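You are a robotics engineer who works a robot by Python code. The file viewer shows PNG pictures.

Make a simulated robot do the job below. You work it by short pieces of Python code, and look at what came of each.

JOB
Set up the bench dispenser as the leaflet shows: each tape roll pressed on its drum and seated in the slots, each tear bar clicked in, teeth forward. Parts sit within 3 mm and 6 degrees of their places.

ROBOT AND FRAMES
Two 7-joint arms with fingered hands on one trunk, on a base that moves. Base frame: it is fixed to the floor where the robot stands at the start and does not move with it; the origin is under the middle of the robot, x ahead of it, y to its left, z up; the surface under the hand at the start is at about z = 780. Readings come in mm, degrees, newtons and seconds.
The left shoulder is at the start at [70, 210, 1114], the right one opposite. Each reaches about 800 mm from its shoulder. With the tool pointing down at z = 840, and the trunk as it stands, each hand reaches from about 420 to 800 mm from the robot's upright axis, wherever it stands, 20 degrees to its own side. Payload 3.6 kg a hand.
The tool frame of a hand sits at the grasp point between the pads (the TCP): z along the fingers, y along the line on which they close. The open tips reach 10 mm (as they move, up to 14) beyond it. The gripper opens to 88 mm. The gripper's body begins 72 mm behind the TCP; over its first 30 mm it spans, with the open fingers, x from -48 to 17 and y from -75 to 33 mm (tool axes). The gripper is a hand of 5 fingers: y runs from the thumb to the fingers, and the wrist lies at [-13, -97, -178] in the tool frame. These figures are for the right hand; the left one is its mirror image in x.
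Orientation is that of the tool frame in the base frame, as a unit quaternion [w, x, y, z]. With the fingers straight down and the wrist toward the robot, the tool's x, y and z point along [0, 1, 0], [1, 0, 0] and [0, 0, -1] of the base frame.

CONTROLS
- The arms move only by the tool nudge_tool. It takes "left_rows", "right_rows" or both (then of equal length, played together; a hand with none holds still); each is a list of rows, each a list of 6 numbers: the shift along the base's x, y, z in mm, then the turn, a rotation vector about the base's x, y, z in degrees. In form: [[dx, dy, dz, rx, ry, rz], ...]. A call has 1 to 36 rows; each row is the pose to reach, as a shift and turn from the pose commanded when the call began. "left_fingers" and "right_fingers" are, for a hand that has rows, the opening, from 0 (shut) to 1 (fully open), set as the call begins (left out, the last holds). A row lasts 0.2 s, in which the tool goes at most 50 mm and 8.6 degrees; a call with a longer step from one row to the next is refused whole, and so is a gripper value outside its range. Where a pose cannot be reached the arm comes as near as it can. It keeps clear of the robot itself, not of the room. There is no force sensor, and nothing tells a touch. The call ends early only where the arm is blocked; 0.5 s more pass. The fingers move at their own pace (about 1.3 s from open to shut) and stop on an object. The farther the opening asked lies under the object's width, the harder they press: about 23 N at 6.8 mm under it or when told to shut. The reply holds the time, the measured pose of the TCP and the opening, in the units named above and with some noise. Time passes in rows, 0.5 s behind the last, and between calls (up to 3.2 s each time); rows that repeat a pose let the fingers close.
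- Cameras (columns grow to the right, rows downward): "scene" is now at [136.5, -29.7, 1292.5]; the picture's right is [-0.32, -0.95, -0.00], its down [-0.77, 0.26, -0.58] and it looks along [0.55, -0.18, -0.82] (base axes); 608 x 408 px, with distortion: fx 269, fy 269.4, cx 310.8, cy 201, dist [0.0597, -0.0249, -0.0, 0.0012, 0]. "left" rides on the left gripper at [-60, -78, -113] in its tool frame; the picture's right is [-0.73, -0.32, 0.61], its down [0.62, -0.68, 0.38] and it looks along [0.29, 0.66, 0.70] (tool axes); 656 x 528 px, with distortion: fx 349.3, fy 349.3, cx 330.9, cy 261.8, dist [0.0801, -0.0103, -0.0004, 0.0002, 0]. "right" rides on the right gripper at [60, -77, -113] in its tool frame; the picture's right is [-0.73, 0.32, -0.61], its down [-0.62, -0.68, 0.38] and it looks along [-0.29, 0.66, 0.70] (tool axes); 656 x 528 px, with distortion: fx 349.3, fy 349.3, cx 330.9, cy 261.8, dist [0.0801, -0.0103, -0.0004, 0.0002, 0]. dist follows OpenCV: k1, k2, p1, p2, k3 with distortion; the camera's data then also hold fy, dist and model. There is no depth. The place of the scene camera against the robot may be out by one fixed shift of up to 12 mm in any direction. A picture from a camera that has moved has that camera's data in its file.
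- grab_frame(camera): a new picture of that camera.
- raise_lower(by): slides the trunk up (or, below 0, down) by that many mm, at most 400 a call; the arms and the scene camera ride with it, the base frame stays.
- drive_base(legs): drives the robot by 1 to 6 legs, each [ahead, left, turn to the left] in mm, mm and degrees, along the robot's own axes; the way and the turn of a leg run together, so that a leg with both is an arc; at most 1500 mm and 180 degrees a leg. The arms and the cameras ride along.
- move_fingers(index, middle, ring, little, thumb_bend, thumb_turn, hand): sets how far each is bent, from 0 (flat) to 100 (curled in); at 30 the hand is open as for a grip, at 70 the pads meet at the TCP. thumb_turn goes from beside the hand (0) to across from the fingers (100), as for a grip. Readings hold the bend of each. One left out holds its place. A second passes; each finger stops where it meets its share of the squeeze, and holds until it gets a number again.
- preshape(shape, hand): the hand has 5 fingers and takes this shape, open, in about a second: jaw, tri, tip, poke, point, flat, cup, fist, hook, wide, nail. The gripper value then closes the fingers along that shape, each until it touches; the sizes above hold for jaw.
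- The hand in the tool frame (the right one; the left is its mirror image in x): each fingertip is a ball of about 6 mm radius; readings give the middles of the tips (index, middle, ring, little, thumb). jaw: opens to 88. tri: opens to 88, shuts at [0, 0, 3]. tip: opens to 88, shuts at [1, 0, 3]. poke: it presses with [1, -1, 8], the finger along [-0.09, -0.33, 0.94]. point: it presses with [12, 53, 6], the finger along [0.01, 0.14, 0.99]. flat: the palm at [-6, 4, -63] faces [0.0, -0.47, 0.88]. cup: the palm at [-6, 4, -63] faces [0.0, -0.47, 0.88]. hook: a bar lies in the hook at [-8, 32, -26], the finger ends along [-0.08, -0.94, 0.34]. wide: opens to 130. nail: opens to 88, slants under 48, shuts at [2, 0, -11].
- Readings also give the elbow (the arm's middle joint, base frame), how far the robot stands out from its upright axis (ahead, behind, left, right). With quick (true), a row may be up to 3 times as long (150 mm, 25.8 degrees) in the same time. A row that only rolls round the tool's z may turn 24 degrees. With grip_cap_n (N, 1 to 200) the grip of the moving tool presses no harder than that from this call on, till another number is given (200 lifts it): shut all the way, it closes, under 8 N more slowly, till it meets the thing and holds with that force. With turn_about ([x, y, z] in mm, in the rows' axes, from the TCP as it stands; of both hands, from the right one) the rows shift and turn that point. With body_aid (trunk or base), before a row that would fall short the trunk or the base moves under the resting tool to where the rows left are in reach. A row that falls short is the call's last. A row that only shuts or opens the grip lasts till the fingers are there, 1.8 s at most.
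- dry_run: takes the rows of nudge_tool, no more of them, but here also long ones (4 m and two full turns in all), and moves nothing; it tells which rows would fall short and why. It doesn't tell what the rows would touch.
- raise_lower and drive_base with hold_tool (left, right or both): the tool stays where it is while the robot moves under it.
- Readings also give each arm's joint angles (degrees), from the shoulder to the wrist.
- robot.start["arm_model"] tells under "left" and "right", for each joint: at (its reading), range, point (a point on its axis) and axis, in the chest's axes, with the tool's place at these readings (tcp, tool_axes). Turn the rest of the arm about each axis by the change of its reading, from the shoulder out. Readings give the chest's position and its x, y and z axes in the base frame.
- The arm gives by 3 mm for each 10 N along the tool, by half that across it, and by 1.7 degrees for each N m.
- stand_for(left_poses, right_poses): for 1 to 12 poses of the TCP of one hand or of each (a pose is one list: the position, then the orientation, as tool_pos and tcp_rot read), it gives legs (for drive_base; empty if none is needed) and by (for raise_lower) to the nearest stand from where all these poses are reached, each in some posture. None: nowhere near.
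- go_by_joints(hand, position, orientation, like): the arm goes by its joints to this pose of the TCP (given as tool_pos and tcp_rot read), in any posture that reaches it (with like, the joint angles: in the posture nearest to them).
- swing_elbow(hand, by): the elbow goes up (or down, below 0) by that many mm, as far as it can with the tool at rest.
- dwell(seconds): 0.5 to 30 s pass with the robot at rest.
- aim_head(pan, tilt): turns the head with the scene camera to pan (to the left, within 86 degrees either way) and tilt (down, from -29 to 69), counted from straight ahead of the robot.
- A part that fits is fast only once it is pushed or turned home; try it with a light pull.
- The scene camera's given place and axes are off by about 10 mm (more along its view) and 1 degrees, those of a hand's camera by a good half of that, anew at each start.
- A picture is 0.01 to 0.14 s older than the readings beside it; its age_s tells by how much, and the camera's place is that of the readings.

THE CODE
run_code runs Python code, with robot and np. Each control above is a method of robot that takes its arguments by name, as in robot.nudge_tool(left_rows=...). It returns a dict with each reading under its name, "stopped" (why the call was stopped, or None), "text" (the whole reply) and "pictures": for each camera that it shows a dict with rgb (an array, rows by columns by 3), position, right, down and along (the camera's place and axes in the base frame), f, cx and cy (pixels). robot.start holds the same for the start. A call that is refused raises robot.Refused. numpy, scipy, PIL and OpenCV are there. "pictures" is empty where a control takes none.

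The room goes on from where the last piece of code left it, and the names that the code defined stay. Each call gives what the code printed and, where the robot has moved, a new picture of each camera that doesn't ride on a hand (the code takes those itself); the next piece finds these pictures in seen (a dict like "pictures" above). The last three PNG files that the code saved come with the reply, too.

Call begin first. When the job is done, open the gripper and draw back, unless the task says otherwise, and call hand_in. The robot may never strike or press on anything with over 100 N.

Request:
begin()

```text
The code runs in /workdir/runs/start0.
time: 0.0
left_tool_pos: [565.3, 52.5, 1092.7]
left_tcp_rot: [-0.001, 0.707, 0.708, 0.0]
left_finger_gap: 87.9
left_shape: jaw
left_bend: [30.0, 30.0, 30.0, 30.0, 30.0, 97.0]
left_fingertips: [[-4.9, 49.1, 1.5], [8.8, 49.2, 3.3], [22.8, 50.5, -0.3], [35.8, 47.7, -15.9], [-0.2, -51.1, 1.4]]
left_joint angles: [115.4, 26.6, -94.7, 93.9, 78.7, -80.9, 68.6]
left_elbow: [331.5, 323.2, 1236.4]
right_tool_pos: [432.8, -361.7, 1074.9]
right_tcp_rot: [-0.001, 0.707, 0.708, -0.001]
right_finger_gap: 87.7
right_shape: jaw
right_bend: [30.0, 30.0, 30.0, 30.0, 30.0, 97.0]
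right_fingertips: [[5.4, 48.7, 2.7], [-8.7, 50.1, 3.2], [-23.0, 49.5, -0.4], [-36.8, 47.6, -15.5], [-0.7, -49.5, 1.0]]
right_joint angles: [15.0, 111.0, 0.7, 122.1, 95.8, -61.0, 34.9]
right_elbow: [71.4, -495.9, 1226.3]
trunk travel left (down, up): [-650.0, 290.0]
robot x, y, heading: [2.4, -1.9, 0.2]
stands out: [630.0, 267.0, 385.0, 574.0]
chest position: [3.4, -0.4, 1113.0]
chest axes: [[1.0, 0.0, -0.0024], [0.0, 1.0, 0.0011], [0.0024, -0.0011, 1.0]]
head pan, tilt: [-18.7, 54.6]
at 0 s; pictures: scene
```

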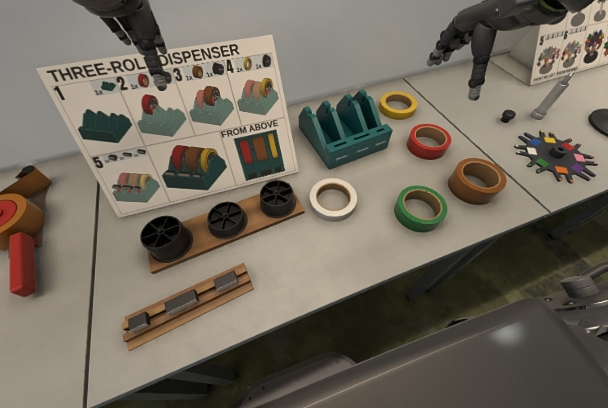

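```python
import pprint, os, cv2
from PIL import Image
print(robot.start.keys())
for k,v in robot.start.items():
    if k not in('pictures','text'): print(k, v)
print({k:{kk:(vv if kk!='rgb' else vv.shape) for kk,vv in v.items()} for k,v in robot.start['pictures'].items()})
print([m for m in dir(robot) if not m.startswith('_')])
def save(img,name,s=1):
    if s!=1: img=cv2.resize(img,None,fx=s,fy=s,interpolation=cv2.INTER_CUBIC)
    Image.fromarray(img).save(name)
r=robot.grab_frame(camera='scene'); print(r['text'])
save(r['pictures']['scene']['rgb'],'s.png',2.5)
r=robot.grab_frame(camera='left');save(r['pictures']['left']['rgb'],'l.png',1.5)
r=robot.grab_frame(camera='right');save(r['pictures']['right']['rgb'],'r.png',1.5)
print({k:{kk:(vv if kk!='rgb' else vv.shape) for kk,vv in v.items()} for k,v in r['pictures'].items()})
```

```text
dict_keys(['stopped', 'text', 'time', 'left_tool_pos', 'left_tcp_rot', 'left_finger_gap', 'left_shape', 'left_bend', 'left_fingertips', 'left_joint angles', 'left_elbow', 'right_tool_pos', 'right_tcp_rot', 'right_finger_gap', 'right_shape', 'right_bend', 'right_fingertips', 'right_joint angles', 'right_elbow', 'trunk travel left (down, up)', 'robot x, y, heading', 'stands out', 'chest position', 'chest axes', 'head pan, tilt', 'pictures', 'arm_model'])
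stopped None
time 0.0
left_tool_pos [565.3, 52.5, 1092.7]
left_tcp_rot [-0.001, 0.707, 0.708, 0.0]
left_finger_gap 87.9
left_shape jaw
left_bend [30.0, 30.0, 30.0, 30.0, 30.0, 97.0]
left_fingertips [[-4.9, 49.1, 1.5], [8.8, 49.2, 3.3], [22.8, 50.5, -0.3], [35.8, 47.7, -15.9], [-0.2, -51.1, 1.4]]
left_joint angles [115.4, 26.6, -94.7, 93.9, 78.7, -80.9, 68.6]
left_elbow [331.5, 323.2, 1236.4]
right_tool_pos [432.8, -361.7, 1074.9]
right_tcp_rot [-0.001, 0.707, 0.708, -0.001]
right_finger_gap 87.7
right_shape jaw
right_bend [30.0, 30.0, 30.0, 30.0, 30.0, 97.0]
right_fingertips [[5.4, 48.7, 2.7], [-8.7, 50.1, 3.2], [-23.0, 49.5, -0.4], [-36.8, 47.6, -15.5], [-0.7, -49.5, 1.0]]
right_joint angles [15.0, 111.0, 0.7, 122.1, 95.8, -61.0, 34.9]
right_elbow [71.4, -495.9, 1226.3]
trunk travel left (down, up) [-650.0, 290.0]
robot x, y, heading [2.4, -1.9, 0.2]
stands out [630.0, 267.0, 385.0, 574.0]
chest position [3.4, -0.4, 1113.0]
chest axes [[1.0, 0.0, -0.0024], [0.0, 1.0, 0.0011], [0.0024, -0.0011, 1.0]]
head pan, tilt [-18.7, 54.6]
arm_model {'left': {'at': [115.35, 26.64, -94.73, 93.89, 78.74, -80.9, 68.64], 'range': [[-66.0, 170.0], [-23.0, 147.0], [-147.0, 147.0], [2.0, 144.0], [-164.0, 164.0], [-81.0, 81.0], [-172.0, 172.0]], 'point': [[67.4, 143.6, 0.1], [67.4, 211.5, 0.1], [141.6, 252.8, 35.4], [327.7, 323.2, 121.4], [387.7, 248.9, 141.4], [463.5, 66.9, 159.7], [496.8, 66.9, 115.9]], 'axis': [[0.0, -1.0, 0.0011], [-0.4303, 0.001, 0.9027], [-0.8069, -0.4488, -0.3841], [0.3954, 0.0728, -0.9156], [-0.3831, 0.9191, -0.0924], [-0.7415, -0.3657, -0.5626], [-0.6045, 0.0002, 0.7966]], 'slides': [False, False, False, False, False, False, False], 'tcp': [561.0, 54.2, -17.8], 'tool_axes': [[-0.0011, 1.0, -0.001], [1.0, 0.0011, 0.0033], [0.0033, -0.001, -1.0]]}, 'right': {'at': [15.01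, 110.97, 0.71, 122.14, 95.76, -60.95, 34.86], 'range': [[-66.0, 170.0], [-23.0, 147.0], [-147.0, 147.0], [2.0, 144.0], [-164.0, 164.0], [-81.0, 81.0], [-172.0, 172.0]], 'point': [[67.4, -141.2, 0.5], [67.4, -209.1, 0.5], [58.8, -295.0, 32.4], [66.7, -495.3, 114.7], [159.9, -471.6, 131.8], [331.1, -372.5, 141.0], [364.3, -372.5, 97.2]], 'axis': [[0.0, -1.0, 0.0011], [-0.9653, -0.0003, -0.2613], [-0.0935, -0.9334, 0.3464], [-0.2559, 0.3587, 0.8977], [0.8645, 0.5005, 0.0464], [0.4561, -0.8199, 0.346], [0.6044, 0.0001, -0.7967]], 'slides': [False, False, False, False, False, False, False], 'tcp': [428.5, -359.9, -36.5], 'tool_axes': [[-0.001, 1.0, -0.0007], [1.0, 0.001, 0.0032], [0.0032, -0.0006, -1.0]]}}
{'scene': {'position': array([ 136.5,  -29.7, 1292.5]), 'right': array([-3.202e-01, -9.473e-01, -3.000e-04]), 'down': array([-0.7739,  0.2618, -0.5767]), 'along': array([ 0.5464, -0.1845, -0.8169]), 'f': 269.0, 'cx': 310.8, 'cy': 201.0, 'fy': 269.4, 'dist': array([ 0.0597, -0.0249, -0.    ,  0.0012,  0.    ]), 'model': 'radial', 'age_s': 0.021, 'rgb': (408, 608, 3)}, 'right': {'position': array([ 355.3, -301.9, 1187.9]), 'right': array([ 0.3246, -0.7263,  0.6058]), 'down': array([-0.6807, -0.6241, -0.3835]), 'along': array([ 0.6568, -0.2879, -0.697 ]), 'f': 349.3, 'cx': 330.9, 'cy': 261.8, 'fy': 349.3, 'dist': array([ 0.0801, -0.0103, -0.0004,  0.0002,  0.    ]), 'model': 'radial', 'age_s': 0.042, 'rgb': (528, 656, 3)}, 'left': {'position': array([ 488.2,   -8.9, 1207.4]), 'right': array([-0.3229, -0.7262, -0.607 ]), 'down': array([-0.6836,  0.6225, -0.381 ]), 'along': array([ 0.6545,  0.2918, -0.6974]), 'f': 349.3, 'cx': 330.9, 'cy': 261.8, 'fy': 349.3, 'dist': array([ 0.0801, -0.0103, -0.0004,  0.0002,  0.    ]), 'model': 'radial', 'age_s': 0.027, 'rgb': (528, 656, 3)}}
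['Refused', 'start']
taken
{'right': {'position': array([ 355.3, -301.9, 1187.9]), 'right': array([ 0.3246, -0.7263,  0.6058]), 'down': array([-0.6807, -0.6241, -0.3835]), 'along': array([ 0.6568, -0.2879, -0.697 ]), 'f': 349.3, 'cx': 330.9, 'cy': 261.8, 'fy': 349.3, 'dist': array([ 0.0801, -0.0103, -0.0004,  0.0002,  0.    ]), 'model': 'radial', 'age_s': 0.042, 'rgb': (528, 656, 3)}}
at 0 s; pictures: s.png, l.png, r.png
```

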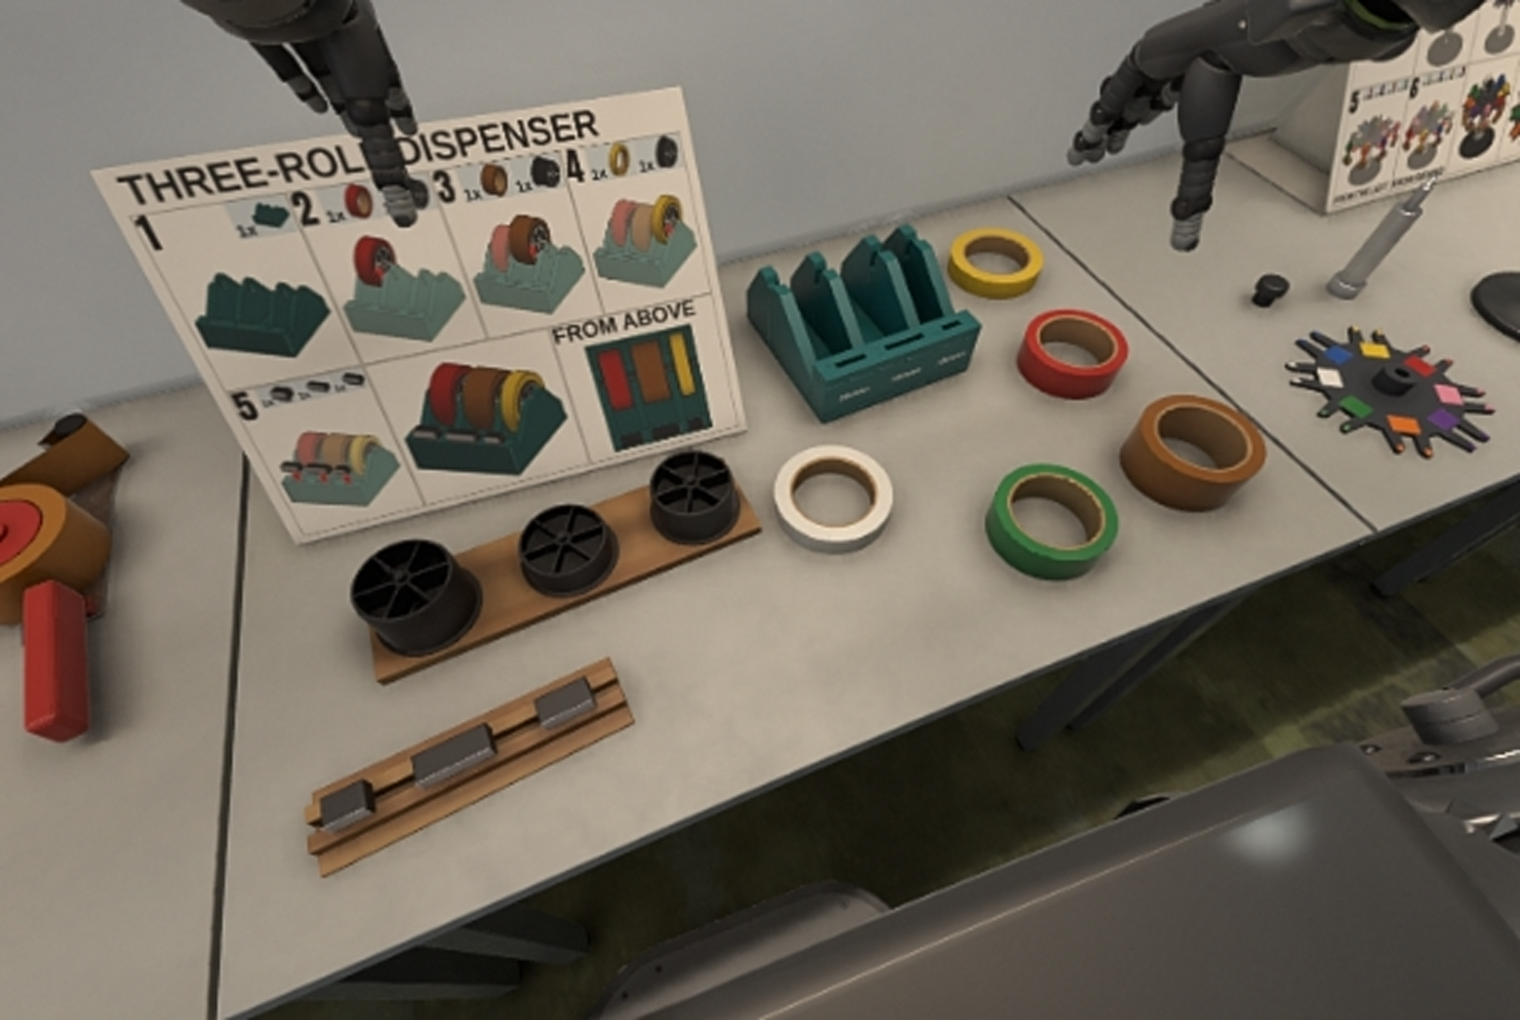

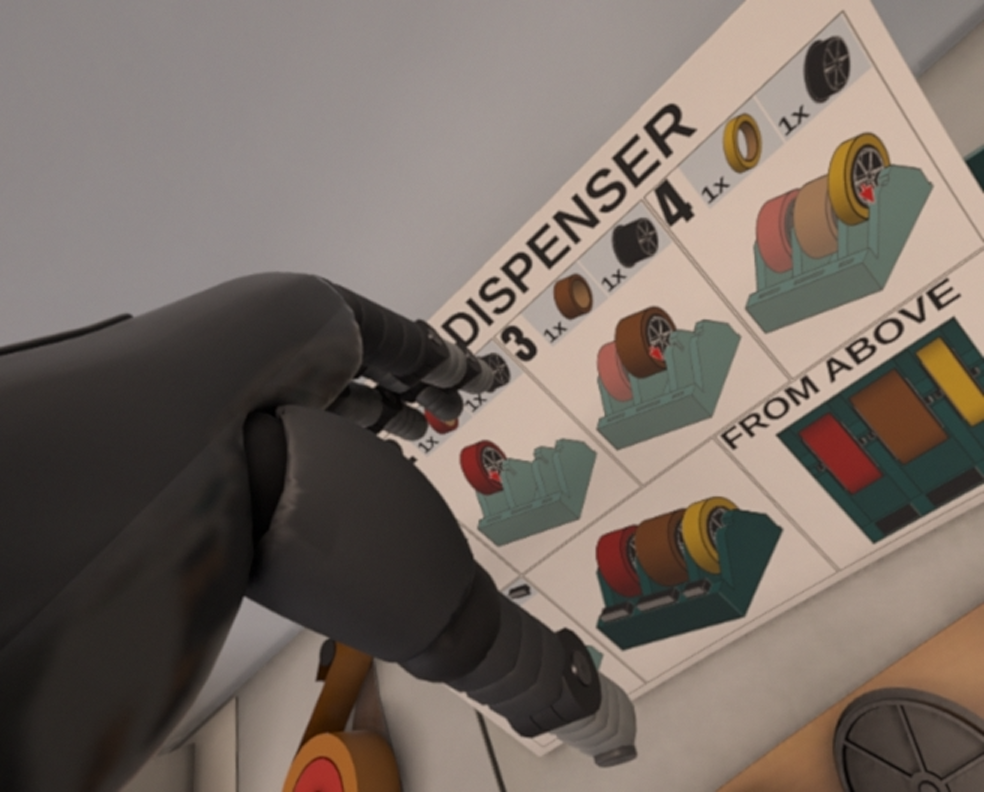

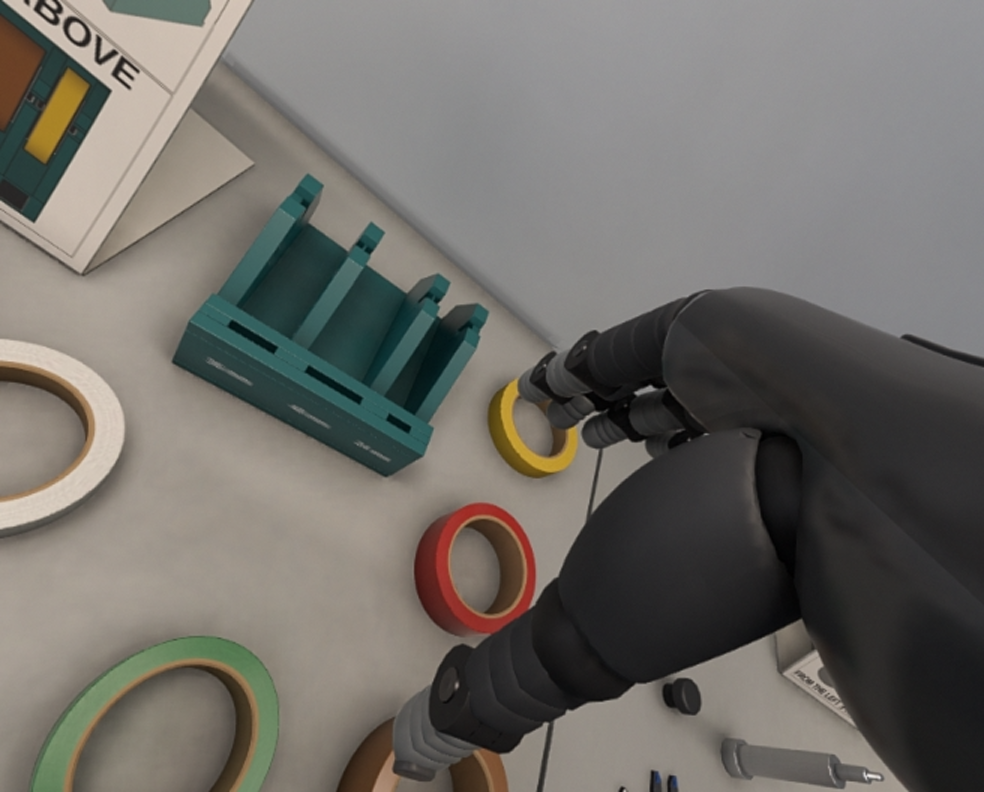

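```python
from scipy.spatial.transform import Rotation as Rot
from scipy.optimize import least_squares
import time as _t
np.set_printoptions(precision=2,suppress=True,linewidth=160)
def K(p): return np.array([[p['f'],0,p['cx']],[0,p.get('fy',p['f']),p['cy']],[0,0,1.]])
def RC(p):
    M=np.array([p['right'],p['down'],p['along']],float)
    u,s,vt=np.linalg.svd(M); return u@vt
def proj(p,X):
    X=np.atleast_2d(np.array(X,float)); c=(X-p['position'])@RC(p).T
    x=c[:,0]/c[:,2]; y=c[:,1]/c[:,2]; k1,k2,p1,p2,k3=p['dist']
    r2=x*x+y*y; g=1+k1*r2+k2*r2**2+k3*r2**3
    xd=x*g+2*p1*x*y+p2*(r2+2*x*x); yd=y*g+p1*(r2+2*y*y)+2*p2*x*y
    out=np.stack([p['f']*xd+p['cx'],p['fy']*yd+p['cy']],1)
    out[(c[:,2]<=1)|(r2>2.6)]=-1e4
    return out
def ray(p,uv):
    uv=np.atleast_2d(np.array(uv,float))
    n=cv2.undistortPointsIter(uv.reshape(-1,1,2),K(p),np.array(p['dist'],float),None,None,(3,50,1e-9)).reshape(-1,2)
    d=np.c_[n,np.ones(len(n))]@RC(p); return d/np.linalg.norm(d,axis=1)[:,None]
def onz(p,uv,z):
    d=ray(p,uv); t=(z-p['position'][2])/d[:,2]; return p['position']+d*t[:,None]
def tri(obs):
    A=np.zeros((3,3));b=np.zeros(3)
    for p,uv in obs:
        d=ray(p,uv)[0]; M=np.eye(3)-np.outer(d,d); A+=M; b+=M@p['position']
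    X=np.linalg.solve(A,b)
    return X,[float(np.linalg.norm(proj(p,X)[0]-uv)) for p,uv in obs]
def topview(p,x0,x1,y0,y1,z,s=2,grid=50):
    xs=np.arange(x1,x0,-1/s); ys=np.arange(y1,y0,-1/s)
    X,Y=np.meshgrid(xs,ys,indexing='ij')
    uv=proj(p,np.c_[X.ravel(),Y.ravel(),np.full(X.size,z)]).astype(np.float32).reshape(X.shape+(2,))
    im=cv2.remap(p['rgb'],uv[...,0],uv[...,1],cv2.INTER_CUBIC).copy()
    if grid:
        for gx in np.arange(np.ceil(x0/grid)*grid,x1,grid):
            r=int((x1-gx)*s); cv2.line(im,(0,r),(12,r),(0,0,255),1); cv2.putText(im,str(int(gx)),(14,r+4),0,0.4,(0,0,255),1)
            for gy in np.arange(np.ceil(y0/grid)*grid,y1,grid):
                c=int((y1-gy)*s); cv2.drawMarker(im,(c,r),(0,255,255),0,5,1)
        for gy in np.arange(np.ceil(y0/grid)*grid,y1,grid):
            c=int((y1-gy)*s); cv2.putText(im,str(int(gy)),(c-12,12),0,0.4,(0,0,255),1)
    return im
def crop(p,u0,v0,u1,v1,s=4,gamma=1.0,tick=20):
    im=p['rgb'] if isinstance(p,dict) else p
    u0=max(0,int(u0));v0=max(0,int(v0));u1=min(im.shape[1],int(u1));v1=min(im.shape[0],int(v1))
    c=im[v0:v1,u0:u1]
    if gamma!=1: c=(255*(c/255.)**gamma).astype(np.uint8)
    c=cv2.resize(c,None,fx=s,fy=s,interpolation=cv2.INTER_CUBIC).copy()
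    if tick:
        for u in range((u0//tick+1)*tick,u1,tick):
            x=int((u-u0+.5)*s); cv2.line(c,(x,0),(x,8),(0,255,255),1); cv2.putText(c,str(u),(x-12,20),0,0.38,(0,255,255),1)
        for v in range((v0//tick+1)*tick,v1,tick):
            y=int((v-v0+.5)*s); cv2.line(c,(0,y),(8,y),(0,255,255),1); cv2.putText(c,str(v),(10,y+4),0,0.38,(0,255,255),1)
    return c
def grab(c): return robot.grab_frame(camera=c)['pictures'][c]
S0=grab('scene');L0=grab('left');R0=grab('right')
save(topview(S0,200,850,-650,400,780,s=1.4),'top.png')
```

```text
at 0 s; pictures: top.png
```

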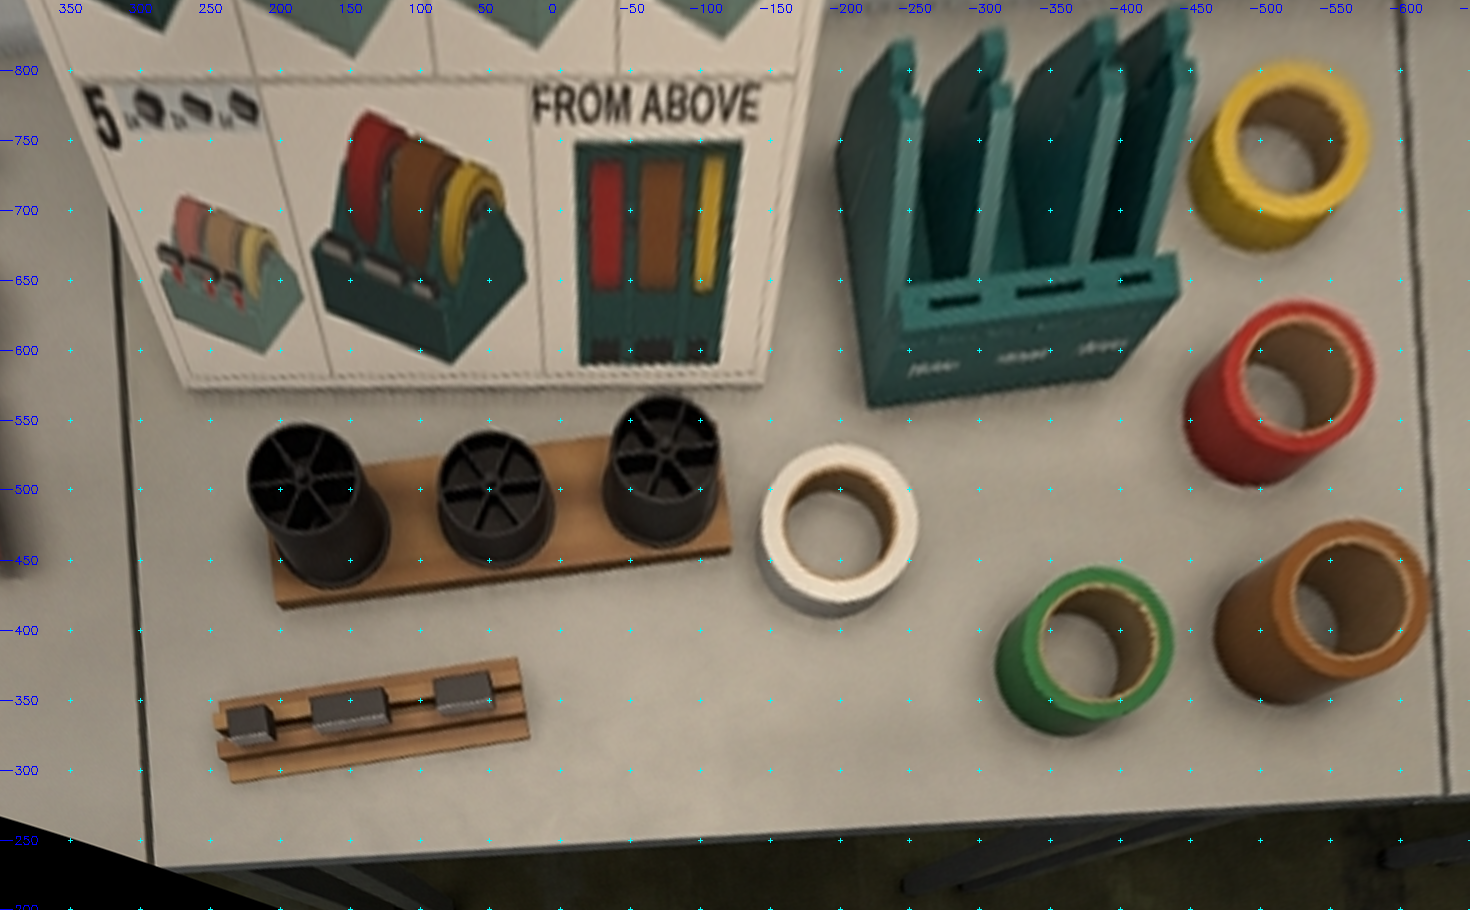

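```python
def q2R(q): return Rot.from_quat([q[1],q[2],q[3],q[0]]).as_matrix()
def R2q(R):
    x,y,z,w=Rot.from_matrix(R).as_quat(); return [float(w),float(x),float(y),float(z)]
def rv(v): return Rot.from_rotvec(np.radians(np.array(v,float))).as_matrix()
def Rx(a): return rv([a,0,0])
def Ry(a): return rv([0,a,0])
def Rz(a): return rv([0,0,a])
RD=np.array([[0,1,0],[1,0,0],[0,0,-1.]]).T
ST={'last':robot.start}
def meas(h,r=None):
    r=r or ST['last']; return np.array(r[h+'_tool_pos'],float), q2R(r[h+'_tcp_rot'])
CMD={h:meas(h) for h in('left','right')}
def upd(r):
    if 'left_tool_pos' in r: ST['last']=r
    return r
def sync(h=None):
    for hh in ([h] if h else ['left','right']): CMD[hh]=meas(hh)
def mkrows(h,wps,step=30,astep=6,hold=0):
    p0,R0_=CMD[h]; rows=[]; pc,Rc=p0,R0_
    for p,R in wps:
        p=np.array(p,float); R=Rc if R is None else R
        w=Rot.from_matrix(R@Rc.T).as_rotvec()
        n=max(1,int(np.ceil(max(np.linalg.norm(p-pc)/step,np.degrees(np.linalg.norm(w))/astep)-1e-9)))
        for i in range(1,n+1):
            pi=pc+(p-pc)*i/n; Ri=Rot.from_rotvec(w*i/n).as_matrix()@Rc
            rows.append((pi,Ri))
        pc,Rc=p,R
    rows+= [rows[-1]]*hold
    return rows
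def rel(h,rows):
    p0,R0_=CMD[h]
    return [[float(v) for v in np.r_[p-p0,np.degrees(Rot.from_matrix(R@R0_.T).as_rotvec())]] for p,R in rows]
def status(h):
    r=ST['last']; p,R=meas(h); pc,Rc=CMD[h]
    print(f"t={r['time']} {h} pos",p,'err',p-pc,'rot err',np.degrees(Rot.from_matrix(R@Rc.T).as_rotvec()),'gap',r[h+'_finger_gap'],'J',r[h+'_joint angles'],'stop',r['stopped'])
def path(h,wps,step=30,astep=6,hold=0,f=None,quiet=False,**kw):
    rows=mkrows(h,wps,step,astep,hold)
    for i in range(0,len(rows),36):
        ch=rows[i:i+36]; a={h+'_rows':rel(h,ch)}
        if f is not None and i==0: a[h+'_fingers']=f
        r=upd(robot.nudge_tool(**a,**kw)); CMD[h]=ch[-1]
        p,R=meas(h)
        if r['stopped'] or np.linalg.norm(p-CMD[h][0])>12:
            print('!!',r['text']); status(h); raise RuntimeError('stopped/short')
    if not quiet: status(h)
    return r
def go(h,p=None,R=None,**kw):
    return path(h,[(CMD[h][0] if p is None else p,R)],**kw)
def by(h,d,**kw): return go(h,CMD[h][0]+np.array(d,float),**kw)
def dry(h,wps):
    rows=[(np.array(p,float),R) for p,R in wps]
    r=robot.dry_run(**{h+'_rows':rel(h,rows)}); print(r['text']); return r
save(crop(L0,280,0,656,440,s=3),'a.png')
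save(crop(R0,100,100,350,330,s=5,gamma=0.7),'b.png')
dry('left',[([470,-20,1060],RD)])
```

```text
every row is in reach
left fingertips at the last pose, as now bent (base frame): [[519.0, -25.0, 1060.0], [520.0, -11.0, 1059.0], [520.0, 3.0, 1062.0], [518.0, 16.0, 1078.0], [420.0, -20.0, 1060.0]]
at 0 s; pictures: scene, a.png, b.png
```

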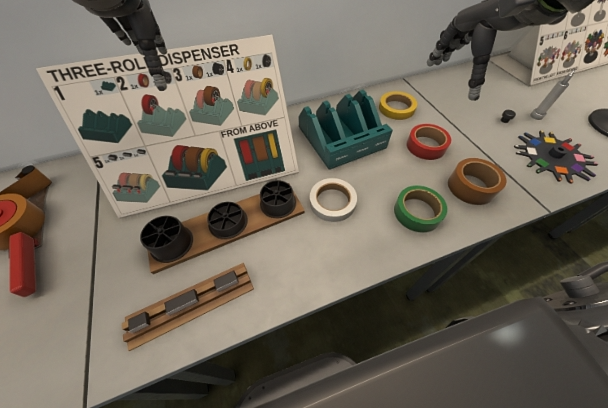

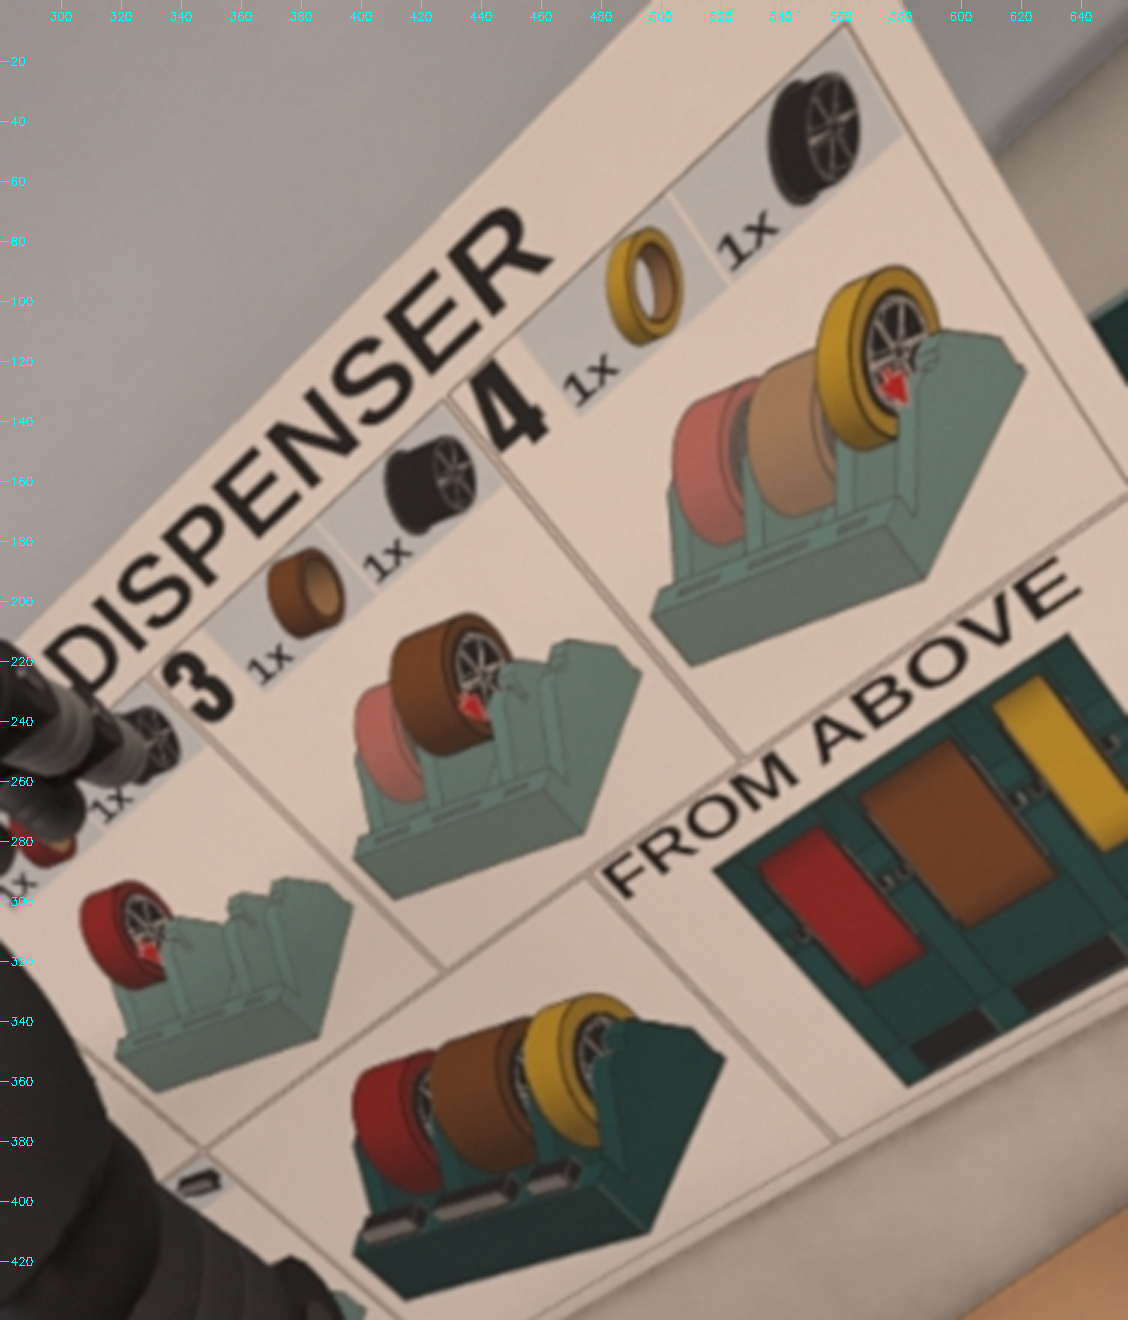

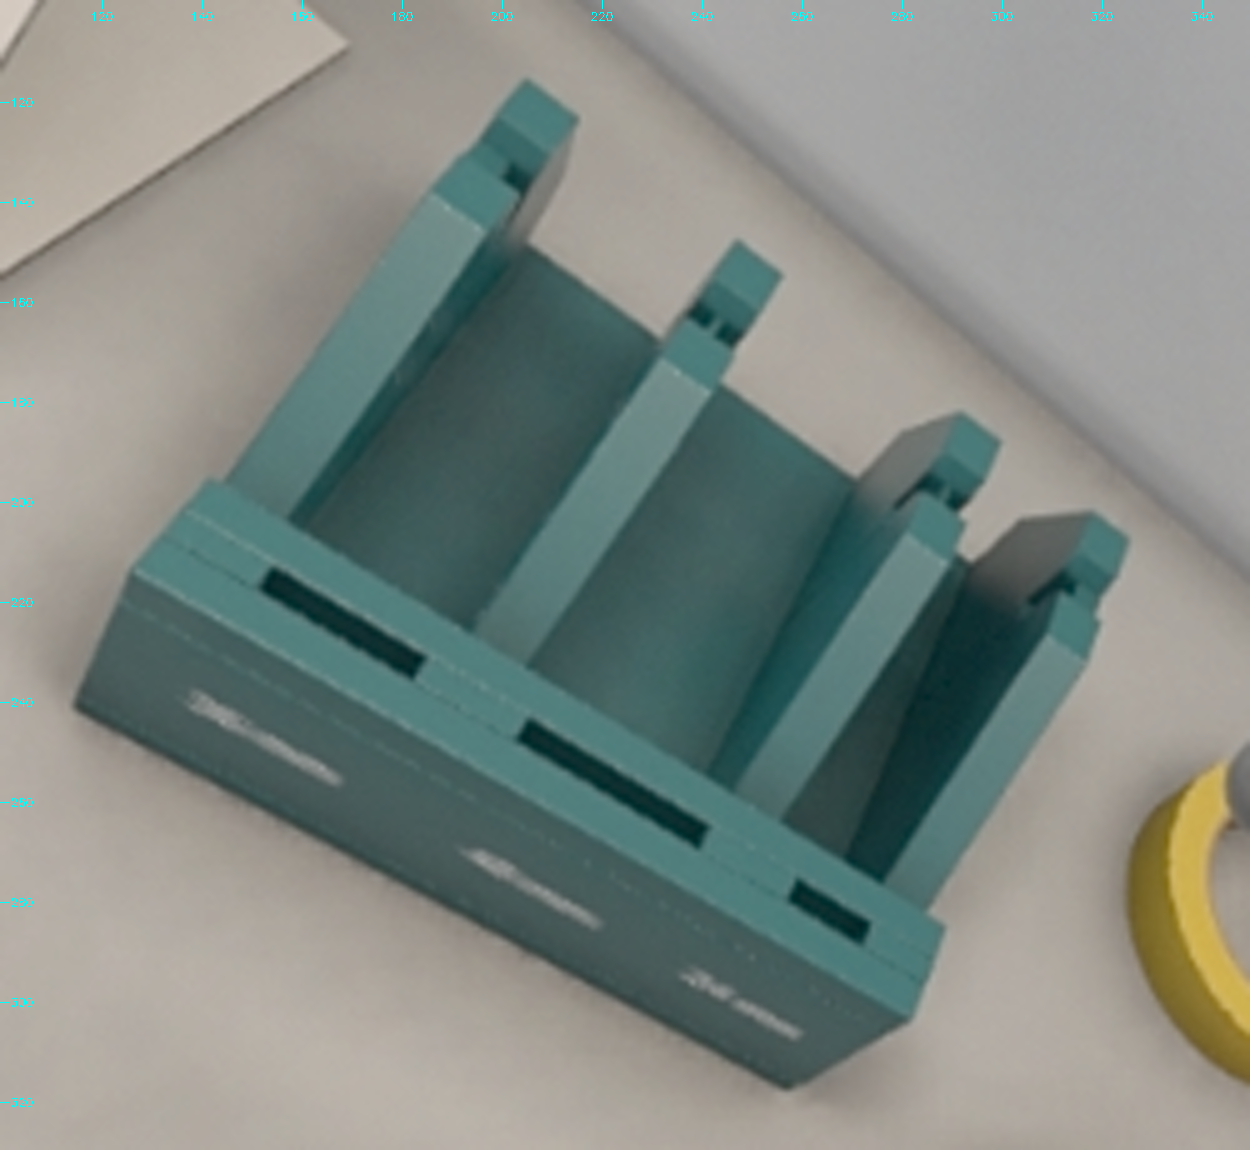

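```python
dry('left',[([480,150,1090],RD),([470,260,1040],Ry(-20)@RD)])
```

```text
every row is in reach
left fingertips at the last pose, as now bent (base frame): [[516.0, 255.0, 1056.0], [518.0, 269.0, 1056.0], [517.0, 283.0, 1059.0], [509.0, 296.0, 1073.0], [423.0, 260.0, 1023.0]]
at 0 s; pictures: scene
```

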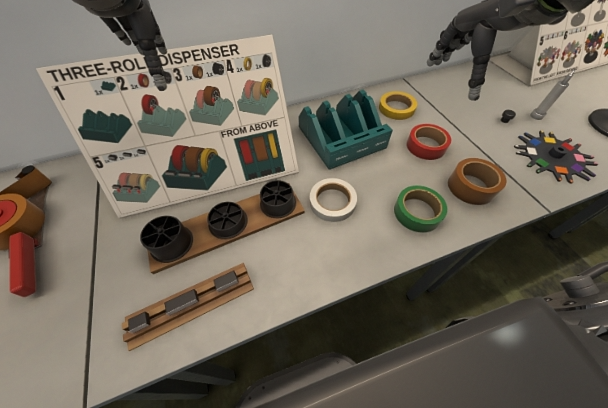

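```python
path('left',[([480,150,1090],RD),([480,260,1000],Ry(-20)@RD)])
L1=grab('left'); save(L1['rgb'],'l.png',2)
```

```text
t=3.5 left pos [ 480.3  261.7 1000.4] err [0.3 1.7 0.4] rot err [-0.07 -0.11 -0.09] gap 87.9 J [126.0, 78.5, -123.8, 138.9, 41.3, -61.2, 75.0] stop None
at 3 s; pictures: scene, l.png
```

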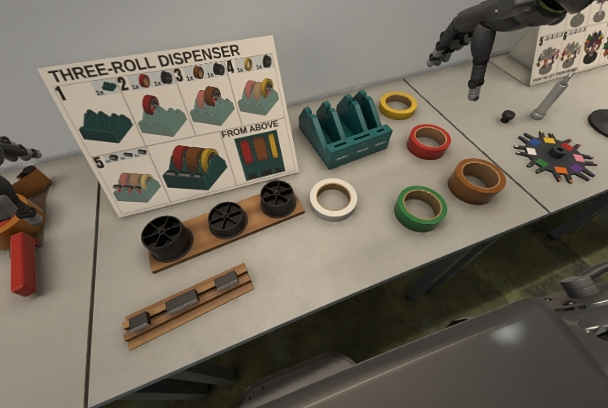

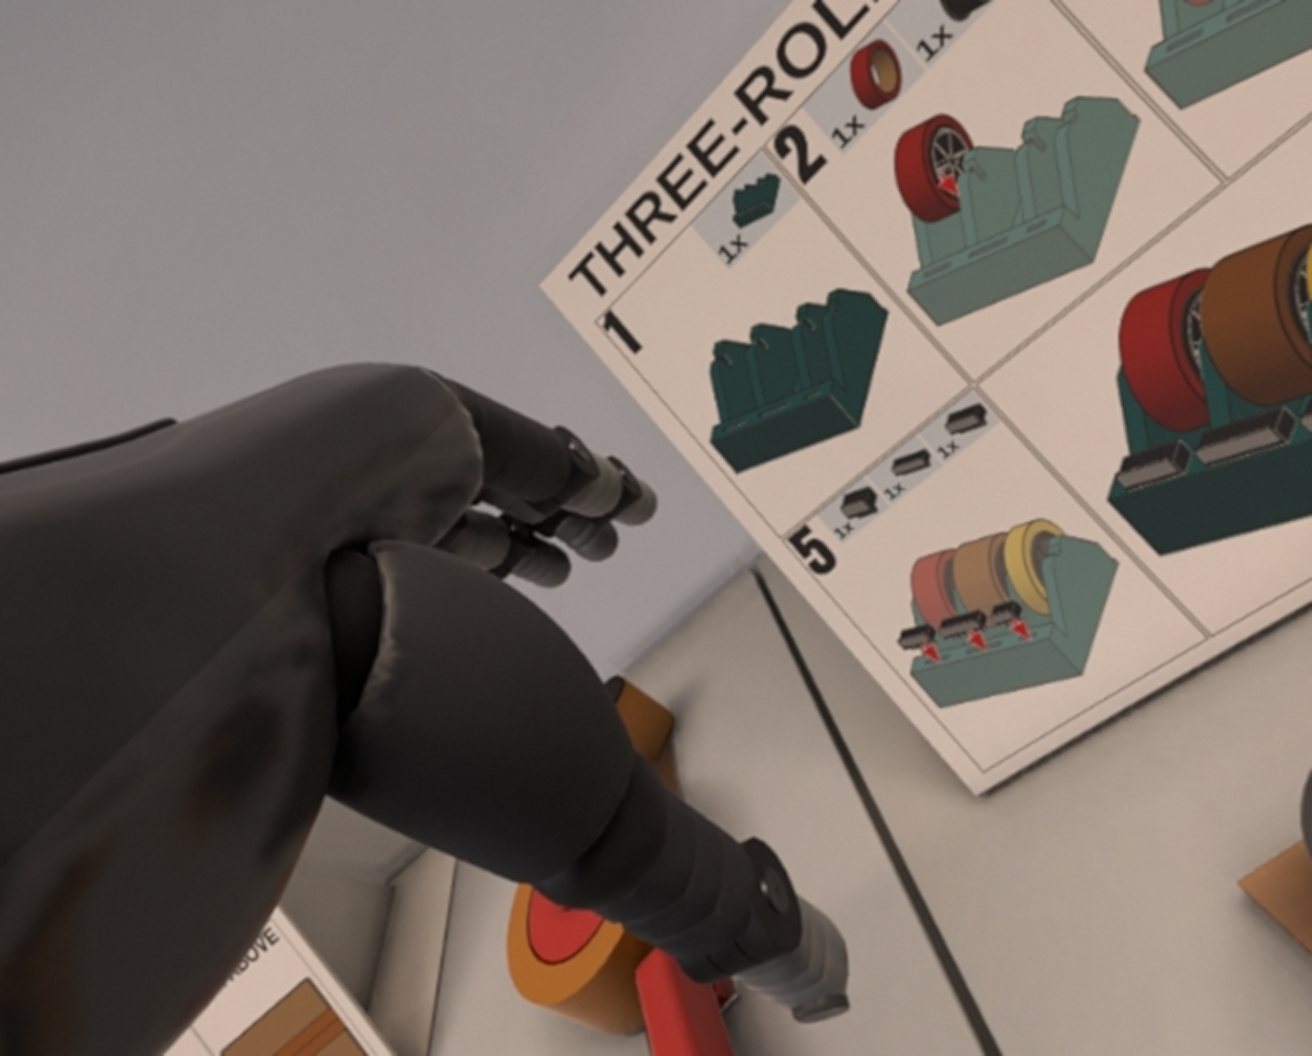

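```python
print(tri([(L1,(270,143.5)),(S0,(36.8,68))]))
print(tri([(L1,(490,397)),(S0,(120,217.6))]))
print(tri([(R0,(56,182)),(S0,(299,173))]))
print(onz(S0,(299,173),780),onz(S0,(120,217.6),780),onz(L1,(490,397),780),onz(R0,(56,182),780))
print(tri([(R0,(114.5,241)),(S0,(330,168.5))]))
print(tri([(R0,(257,317)),(S0,(386.5,148.5))]))
print(onz(R0,[(114.5,241),(257,317)],780))
save(crop(L1,380,170,656,370,s=5,gamma=0.8),'a.png')
save(crop(S0,110,170,320,360,s=6,gamma=0.6),'b.png')
```

```text
(array([ 715.  ,  267.09, 1041.1 ]), [4.388729965473386, 3.5606904693014223])
(array([565.05, 263.67, 783.22]), [3.766373370772979, 1.3897391134470392])
(array([ 575.15, -147.14,  771.96]), [1.5638438442075533, 0.6595829772744187])
[[ 570.33 -144.87  780.  ]] [[571.2  265.01 780.  ]] [[563.98 265.33 780.  ]] [[ 569.22 -151.12  780.  ]]
(array([ 556.74, -226.24,  777.57]), [3.748597002938662, 1.6232819469268487])
(array([ 597.18, -414.7 ,  751.3 ]), [3.358595779230234, 1.6631924435105452])
[[ 551.54 -228.94  780.  ]
 [ 577.21 -409.39  780.  ]]
at 3 s; pictures: a.png, b.png
```

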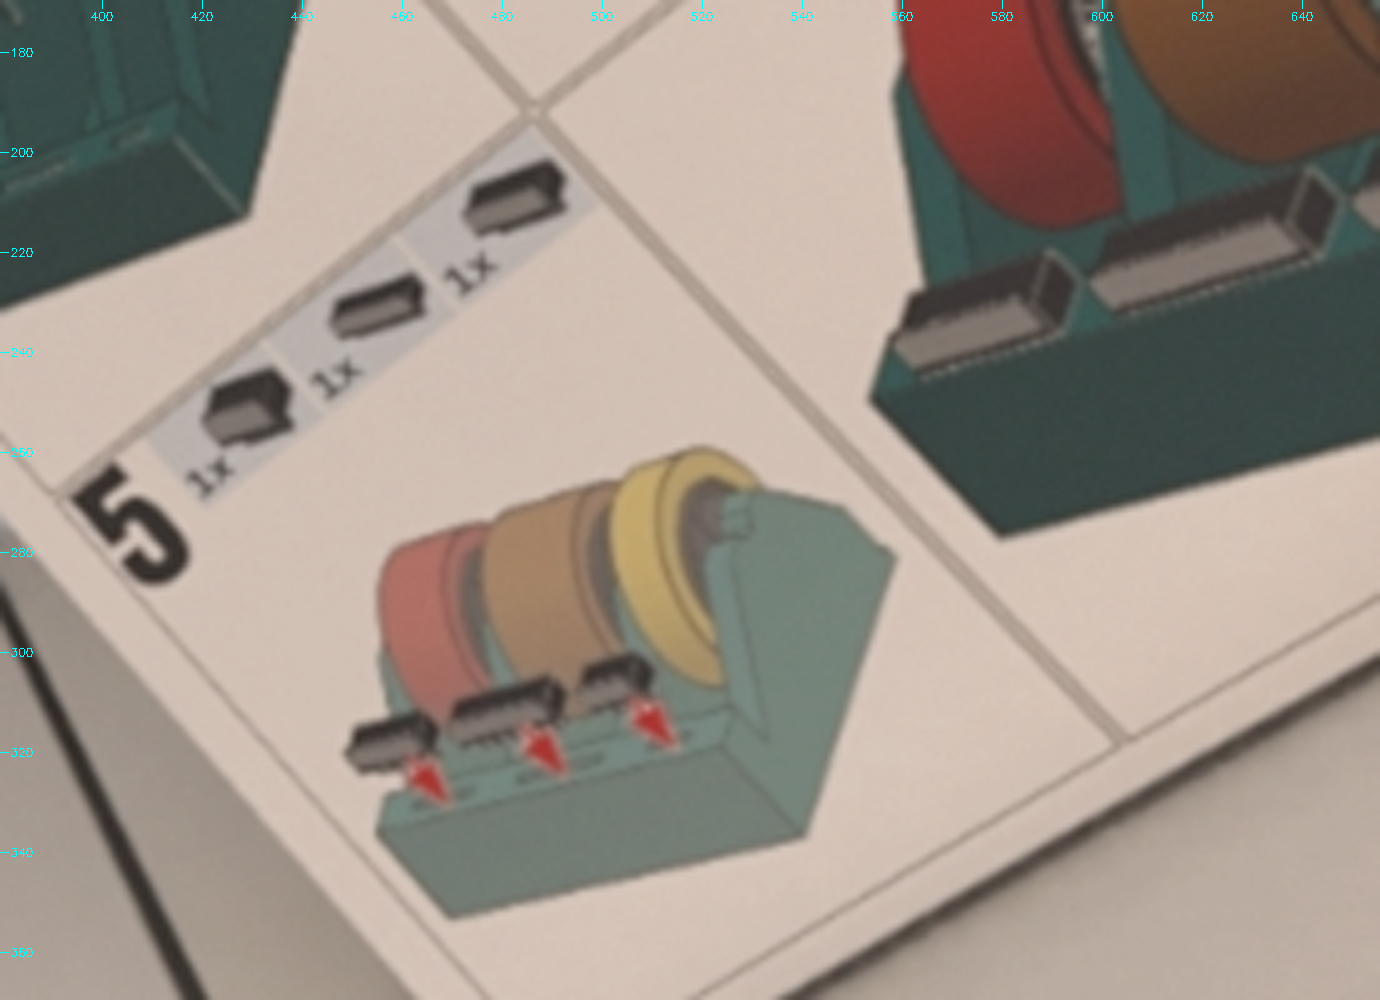

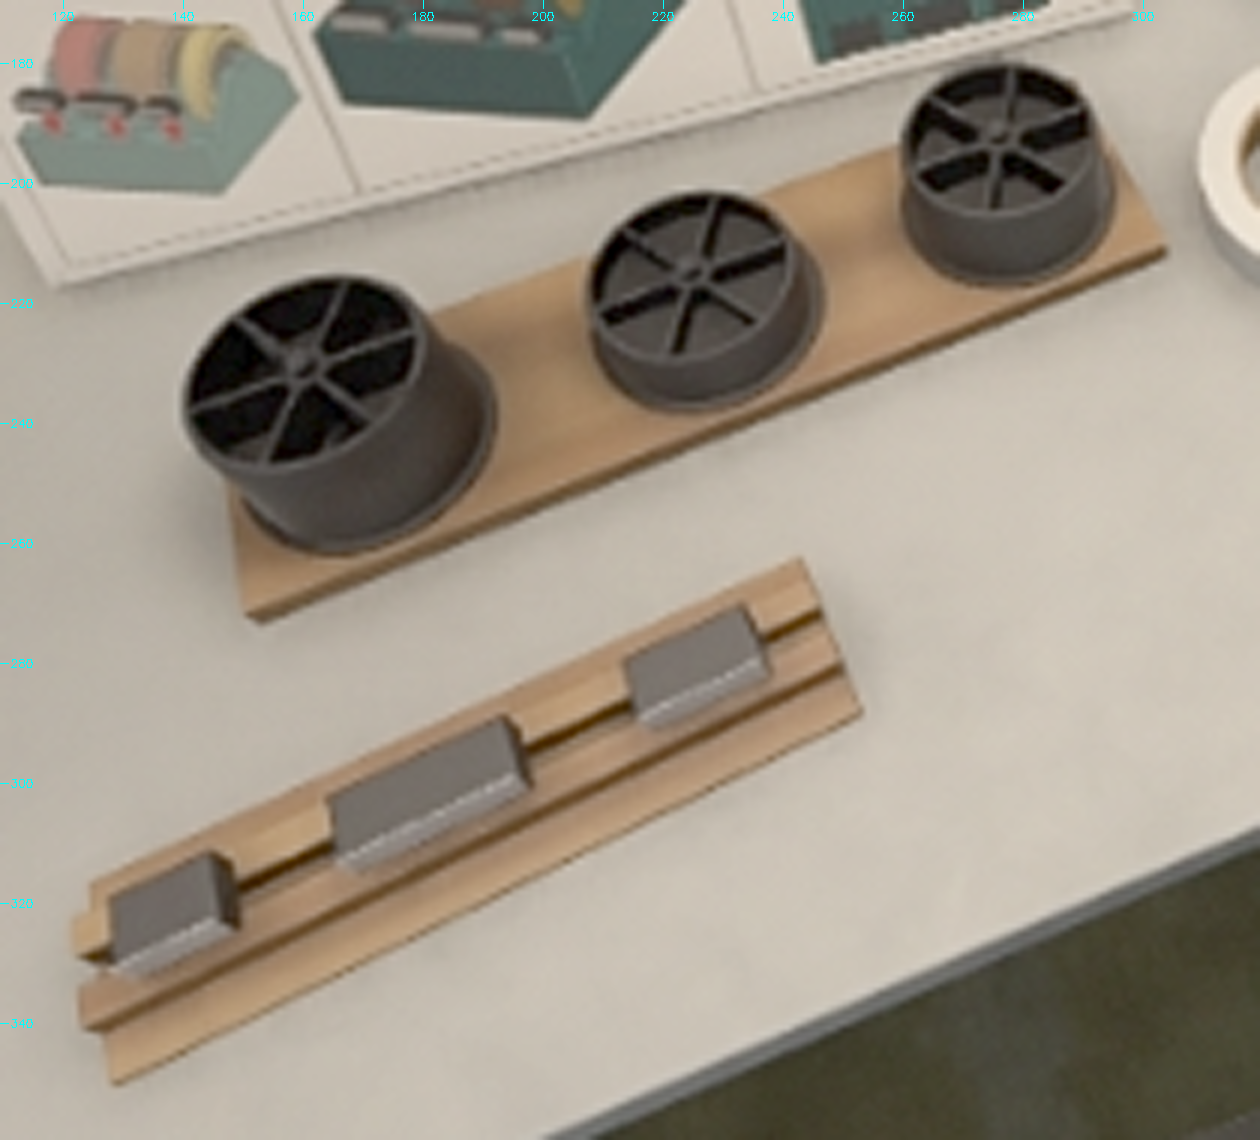

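```python
PICS=[]
def snap(c,tag=''):
    p=dict(grab(c)); p['cam']=c; p['tag']=tag; p['rd']=ST['last']; p['id']=len(PICS); PICS.append(p); return p
for p,c in((S0,'scene'),(L0,'left'),(R0,'right')):
    p=dict(p);p['cam']=c;p['tag']='start';p['rd']=robot.start;p['id']=len(PICS);PICS.append(p)
p=snap('left','leaf')
CAM0={'right':(np.array([60,-77,-113.]),None),'left':(np.array([-60,-78,-113.]),None)}
for h in('left','right'):
    q=robot.start['pictures'][h]; tp,tR=meas(h,robot.start)
    CAM0[h]=(tR.T@(q['position']-tp), RC(q)@tR); print(h,CAM0[h])
def lookpose(h,target,R,dist,uv=None):
    uv=uv or ((200,220) if h=='right' else (460,220))
    d=np.array([(uv[0]-331)/349.3,(uv[1]-262)/349.3,1]); d/=np.linalg.norm(d)
    dw=R@(CAM0[h][1].T@d); c=np.array(target,float)-dist*dw
    return c-R@CAM0[h][0]
T=[650,-320,850]
views=[(RD,290),(Rz(35)@RD,290),(Rz(60)@Ry(-10)@RD,300),(Rz(20)@Ry(20)@RD,280),(Rz(-25)@RD,300)]
wps=[(lookpose('right',T,R,d),R) for R,d in views]
for w in wps: print(w[0])
dry('right',wps)
```

```text
left (array([ -61.13,  -77.35, -114.68]), array([[-0.73, -0.32,  0.61],
       [ 0.62, -0.68,  0.38],
       [ 0.29,  0.66,  0.7 ]]))
right (array([  59.91,  -77.73, -112.78]), array([[-0.73,  0.32, -0.61],
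       [-0.62, -0.68,  0.39],
       [-0.29,  0.66,  0.7 ]]))
[ 560.6  -395.74  973.69]
[ 620.21 -433.32  973.69]
[ 657.76 -459.13  963.31]
[ 639.   -404.03  987.17]
[ 531.52 -348.92  981.84]
right hand would fall short: row 3, 4 (row 3: joint 1, 5 at its end (1 is at the shoulder); short by 37.0 mm and 20.0 degrees; another posture of the arm reaches the last pose; with body_aid the robot looks for a place from which the rows are in reach)
right fingertips at the last pose, as now bent (base frame): [[577.0, -365.0, 981.0], [572.0, -378.0, 980.0], [566.0, -390.0, 983.0], [559.0, -401.0, 999.0], [486.0, -327.0, 981.0]]
at 3 s; pictures: scene
```

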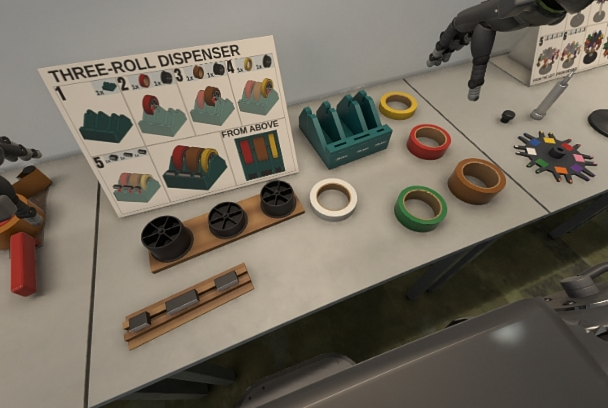

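```python
go('right',*wps[0]); a=snap('right','disp')
go('right',*wps[1]); b=snap('right','disp')
print(a['id'],b['id'])
save(a['rgb'],'a.png',2); save(b['rgb'],'b.png',2)
AM=robot.start['arm_model']
def chest(r=None):
    r=r or ST['last']; C=np.array(r['chest axes'],float).T; u,s,vt=np.linalg.svd(C); return np.array(r['chest position'],float),u@vt
def fk(h,q,pts=False):
    m=AM[h]; R=np.eye(3); t=np.zeros(3); P=[];A=[]
    for i in range(7):
        ax=np.array(m['axis'][i]); ax=ax/np.linalg.norm(ax); pt=np.array(m['point'][i])
        P.append(R@pt+t); A.append(R@ax)
        Ri=cv2.Rodrigues(ax*np.radians(q[i]-m['at'][i]))[0]
        t=t+R@(pt-Ri@pt); R=R@Ri
    p=R@np.array(m['tcp'])+t; Rt=R@np.array(m['tool_axes']).T
    return (p,Rt,np.array(P),np.array(A)) if pts else (p,Rt)
for h in('left','right'):
    p,R=fk(h,ST['last'][h+'_joint angles']); cp,cR=chest(); print(cp+cR@p,meas(h)[0],np.degrees(Rot.from_matrix(cR@R@meas(h)[1].T).as_rotvec()))
print(ST['last']['text'])
```

```text
t=6.0 right pos [ 557.6 -396.8  975.9] err [-3.   -1.06  2.21] rot err [0.   0.16 0.08] gap 87.7 J [-33.4, 121.2, 19.9, 97.4, 97.0, -36.5, 28.5] stop None
t=7.7 right pos [ 620.6 -433.2  975.8] err [0.39 0.12 2.11] rot err [ 0.2  -0.11 -0.13] gap 87.7 J [-66.8, 125.7, 52.7, 54.6, 139.2, -56.7, -50.1] stop None
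4 5
[ 477.99  261.17 1001.71] [ 480.5  261.5 1000.6] [ 0.05 -0.17 -0.03]
[ 618.25 -433.85  976.91] [ 620.6 -433.2  975.8] [-0.17 -0.04  0.  ]
time: 7.7
left_tool_pos: [480.5, 261.5, 1000.6]
left_tcp_rot: [0.125, 0.697, 0.696, 0.123]
left_finger_gap: 87.9
left_shape: jaw
left_bend: [30.0, 30.0, 30.0, 30.0, 30.0, 97.0]
left_fingertips: [[-4.9, 49.1, 1.5], [8.8, 49.2, 3.3], [22.8, 50.5, -0.3], [35.8, 47.7, -15.9], [-0.2, -51.1, 1.4]]
left_joint angles: [126.1, 78.6, -123.7, 139.1, 41.2, -61.3, 75.0]
left_elbow: [146.4, 507.8, 1152.3]
right_tool_pos: [620.6, -433.2, 975.8]
right_tcp_rot: [0.0, 0.463, 0.887, 0.002]
right_finger_gap: 87.7
right_shape: jaw
right_bend: [30.0, 30.0, 30.0, 30.0, 30.0, 97.0]
right_fingertips: [[5.4, 48.7, 2.7], [-8.7, 50.1, 3.2], [-23.0, 49.5, -0.4], [-36.8, 47.6, -15.5], [-0.7, -49.5, 1.0]]
right_joint angles: [-66.8, 125.7, 52.7, 54.6, 139.2, -56.7, -50.1]
right_elbow: [255.0, -446.7, 1179.2]
right joints allow a turn about the tool's z of: [120.0, -10.0]
trunk travel left (down, up): [-650.0, 290.0]
robot x, y, heading: [2.4, -1.9, 0.2]
stands out: [689.0, 267.0, 574.0, 556.0]
chest position: [2.7, -1.0, 1114.7]
chest axes: [[1.0, 0.0, -0.0024], [0.0, 1.0, 0.0003], [0.0024, -0.0003, 1.0]]
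head pan, tilt: [-18.7, 54.6]
at 8 s; pictures: scene, a.png, b.png
```

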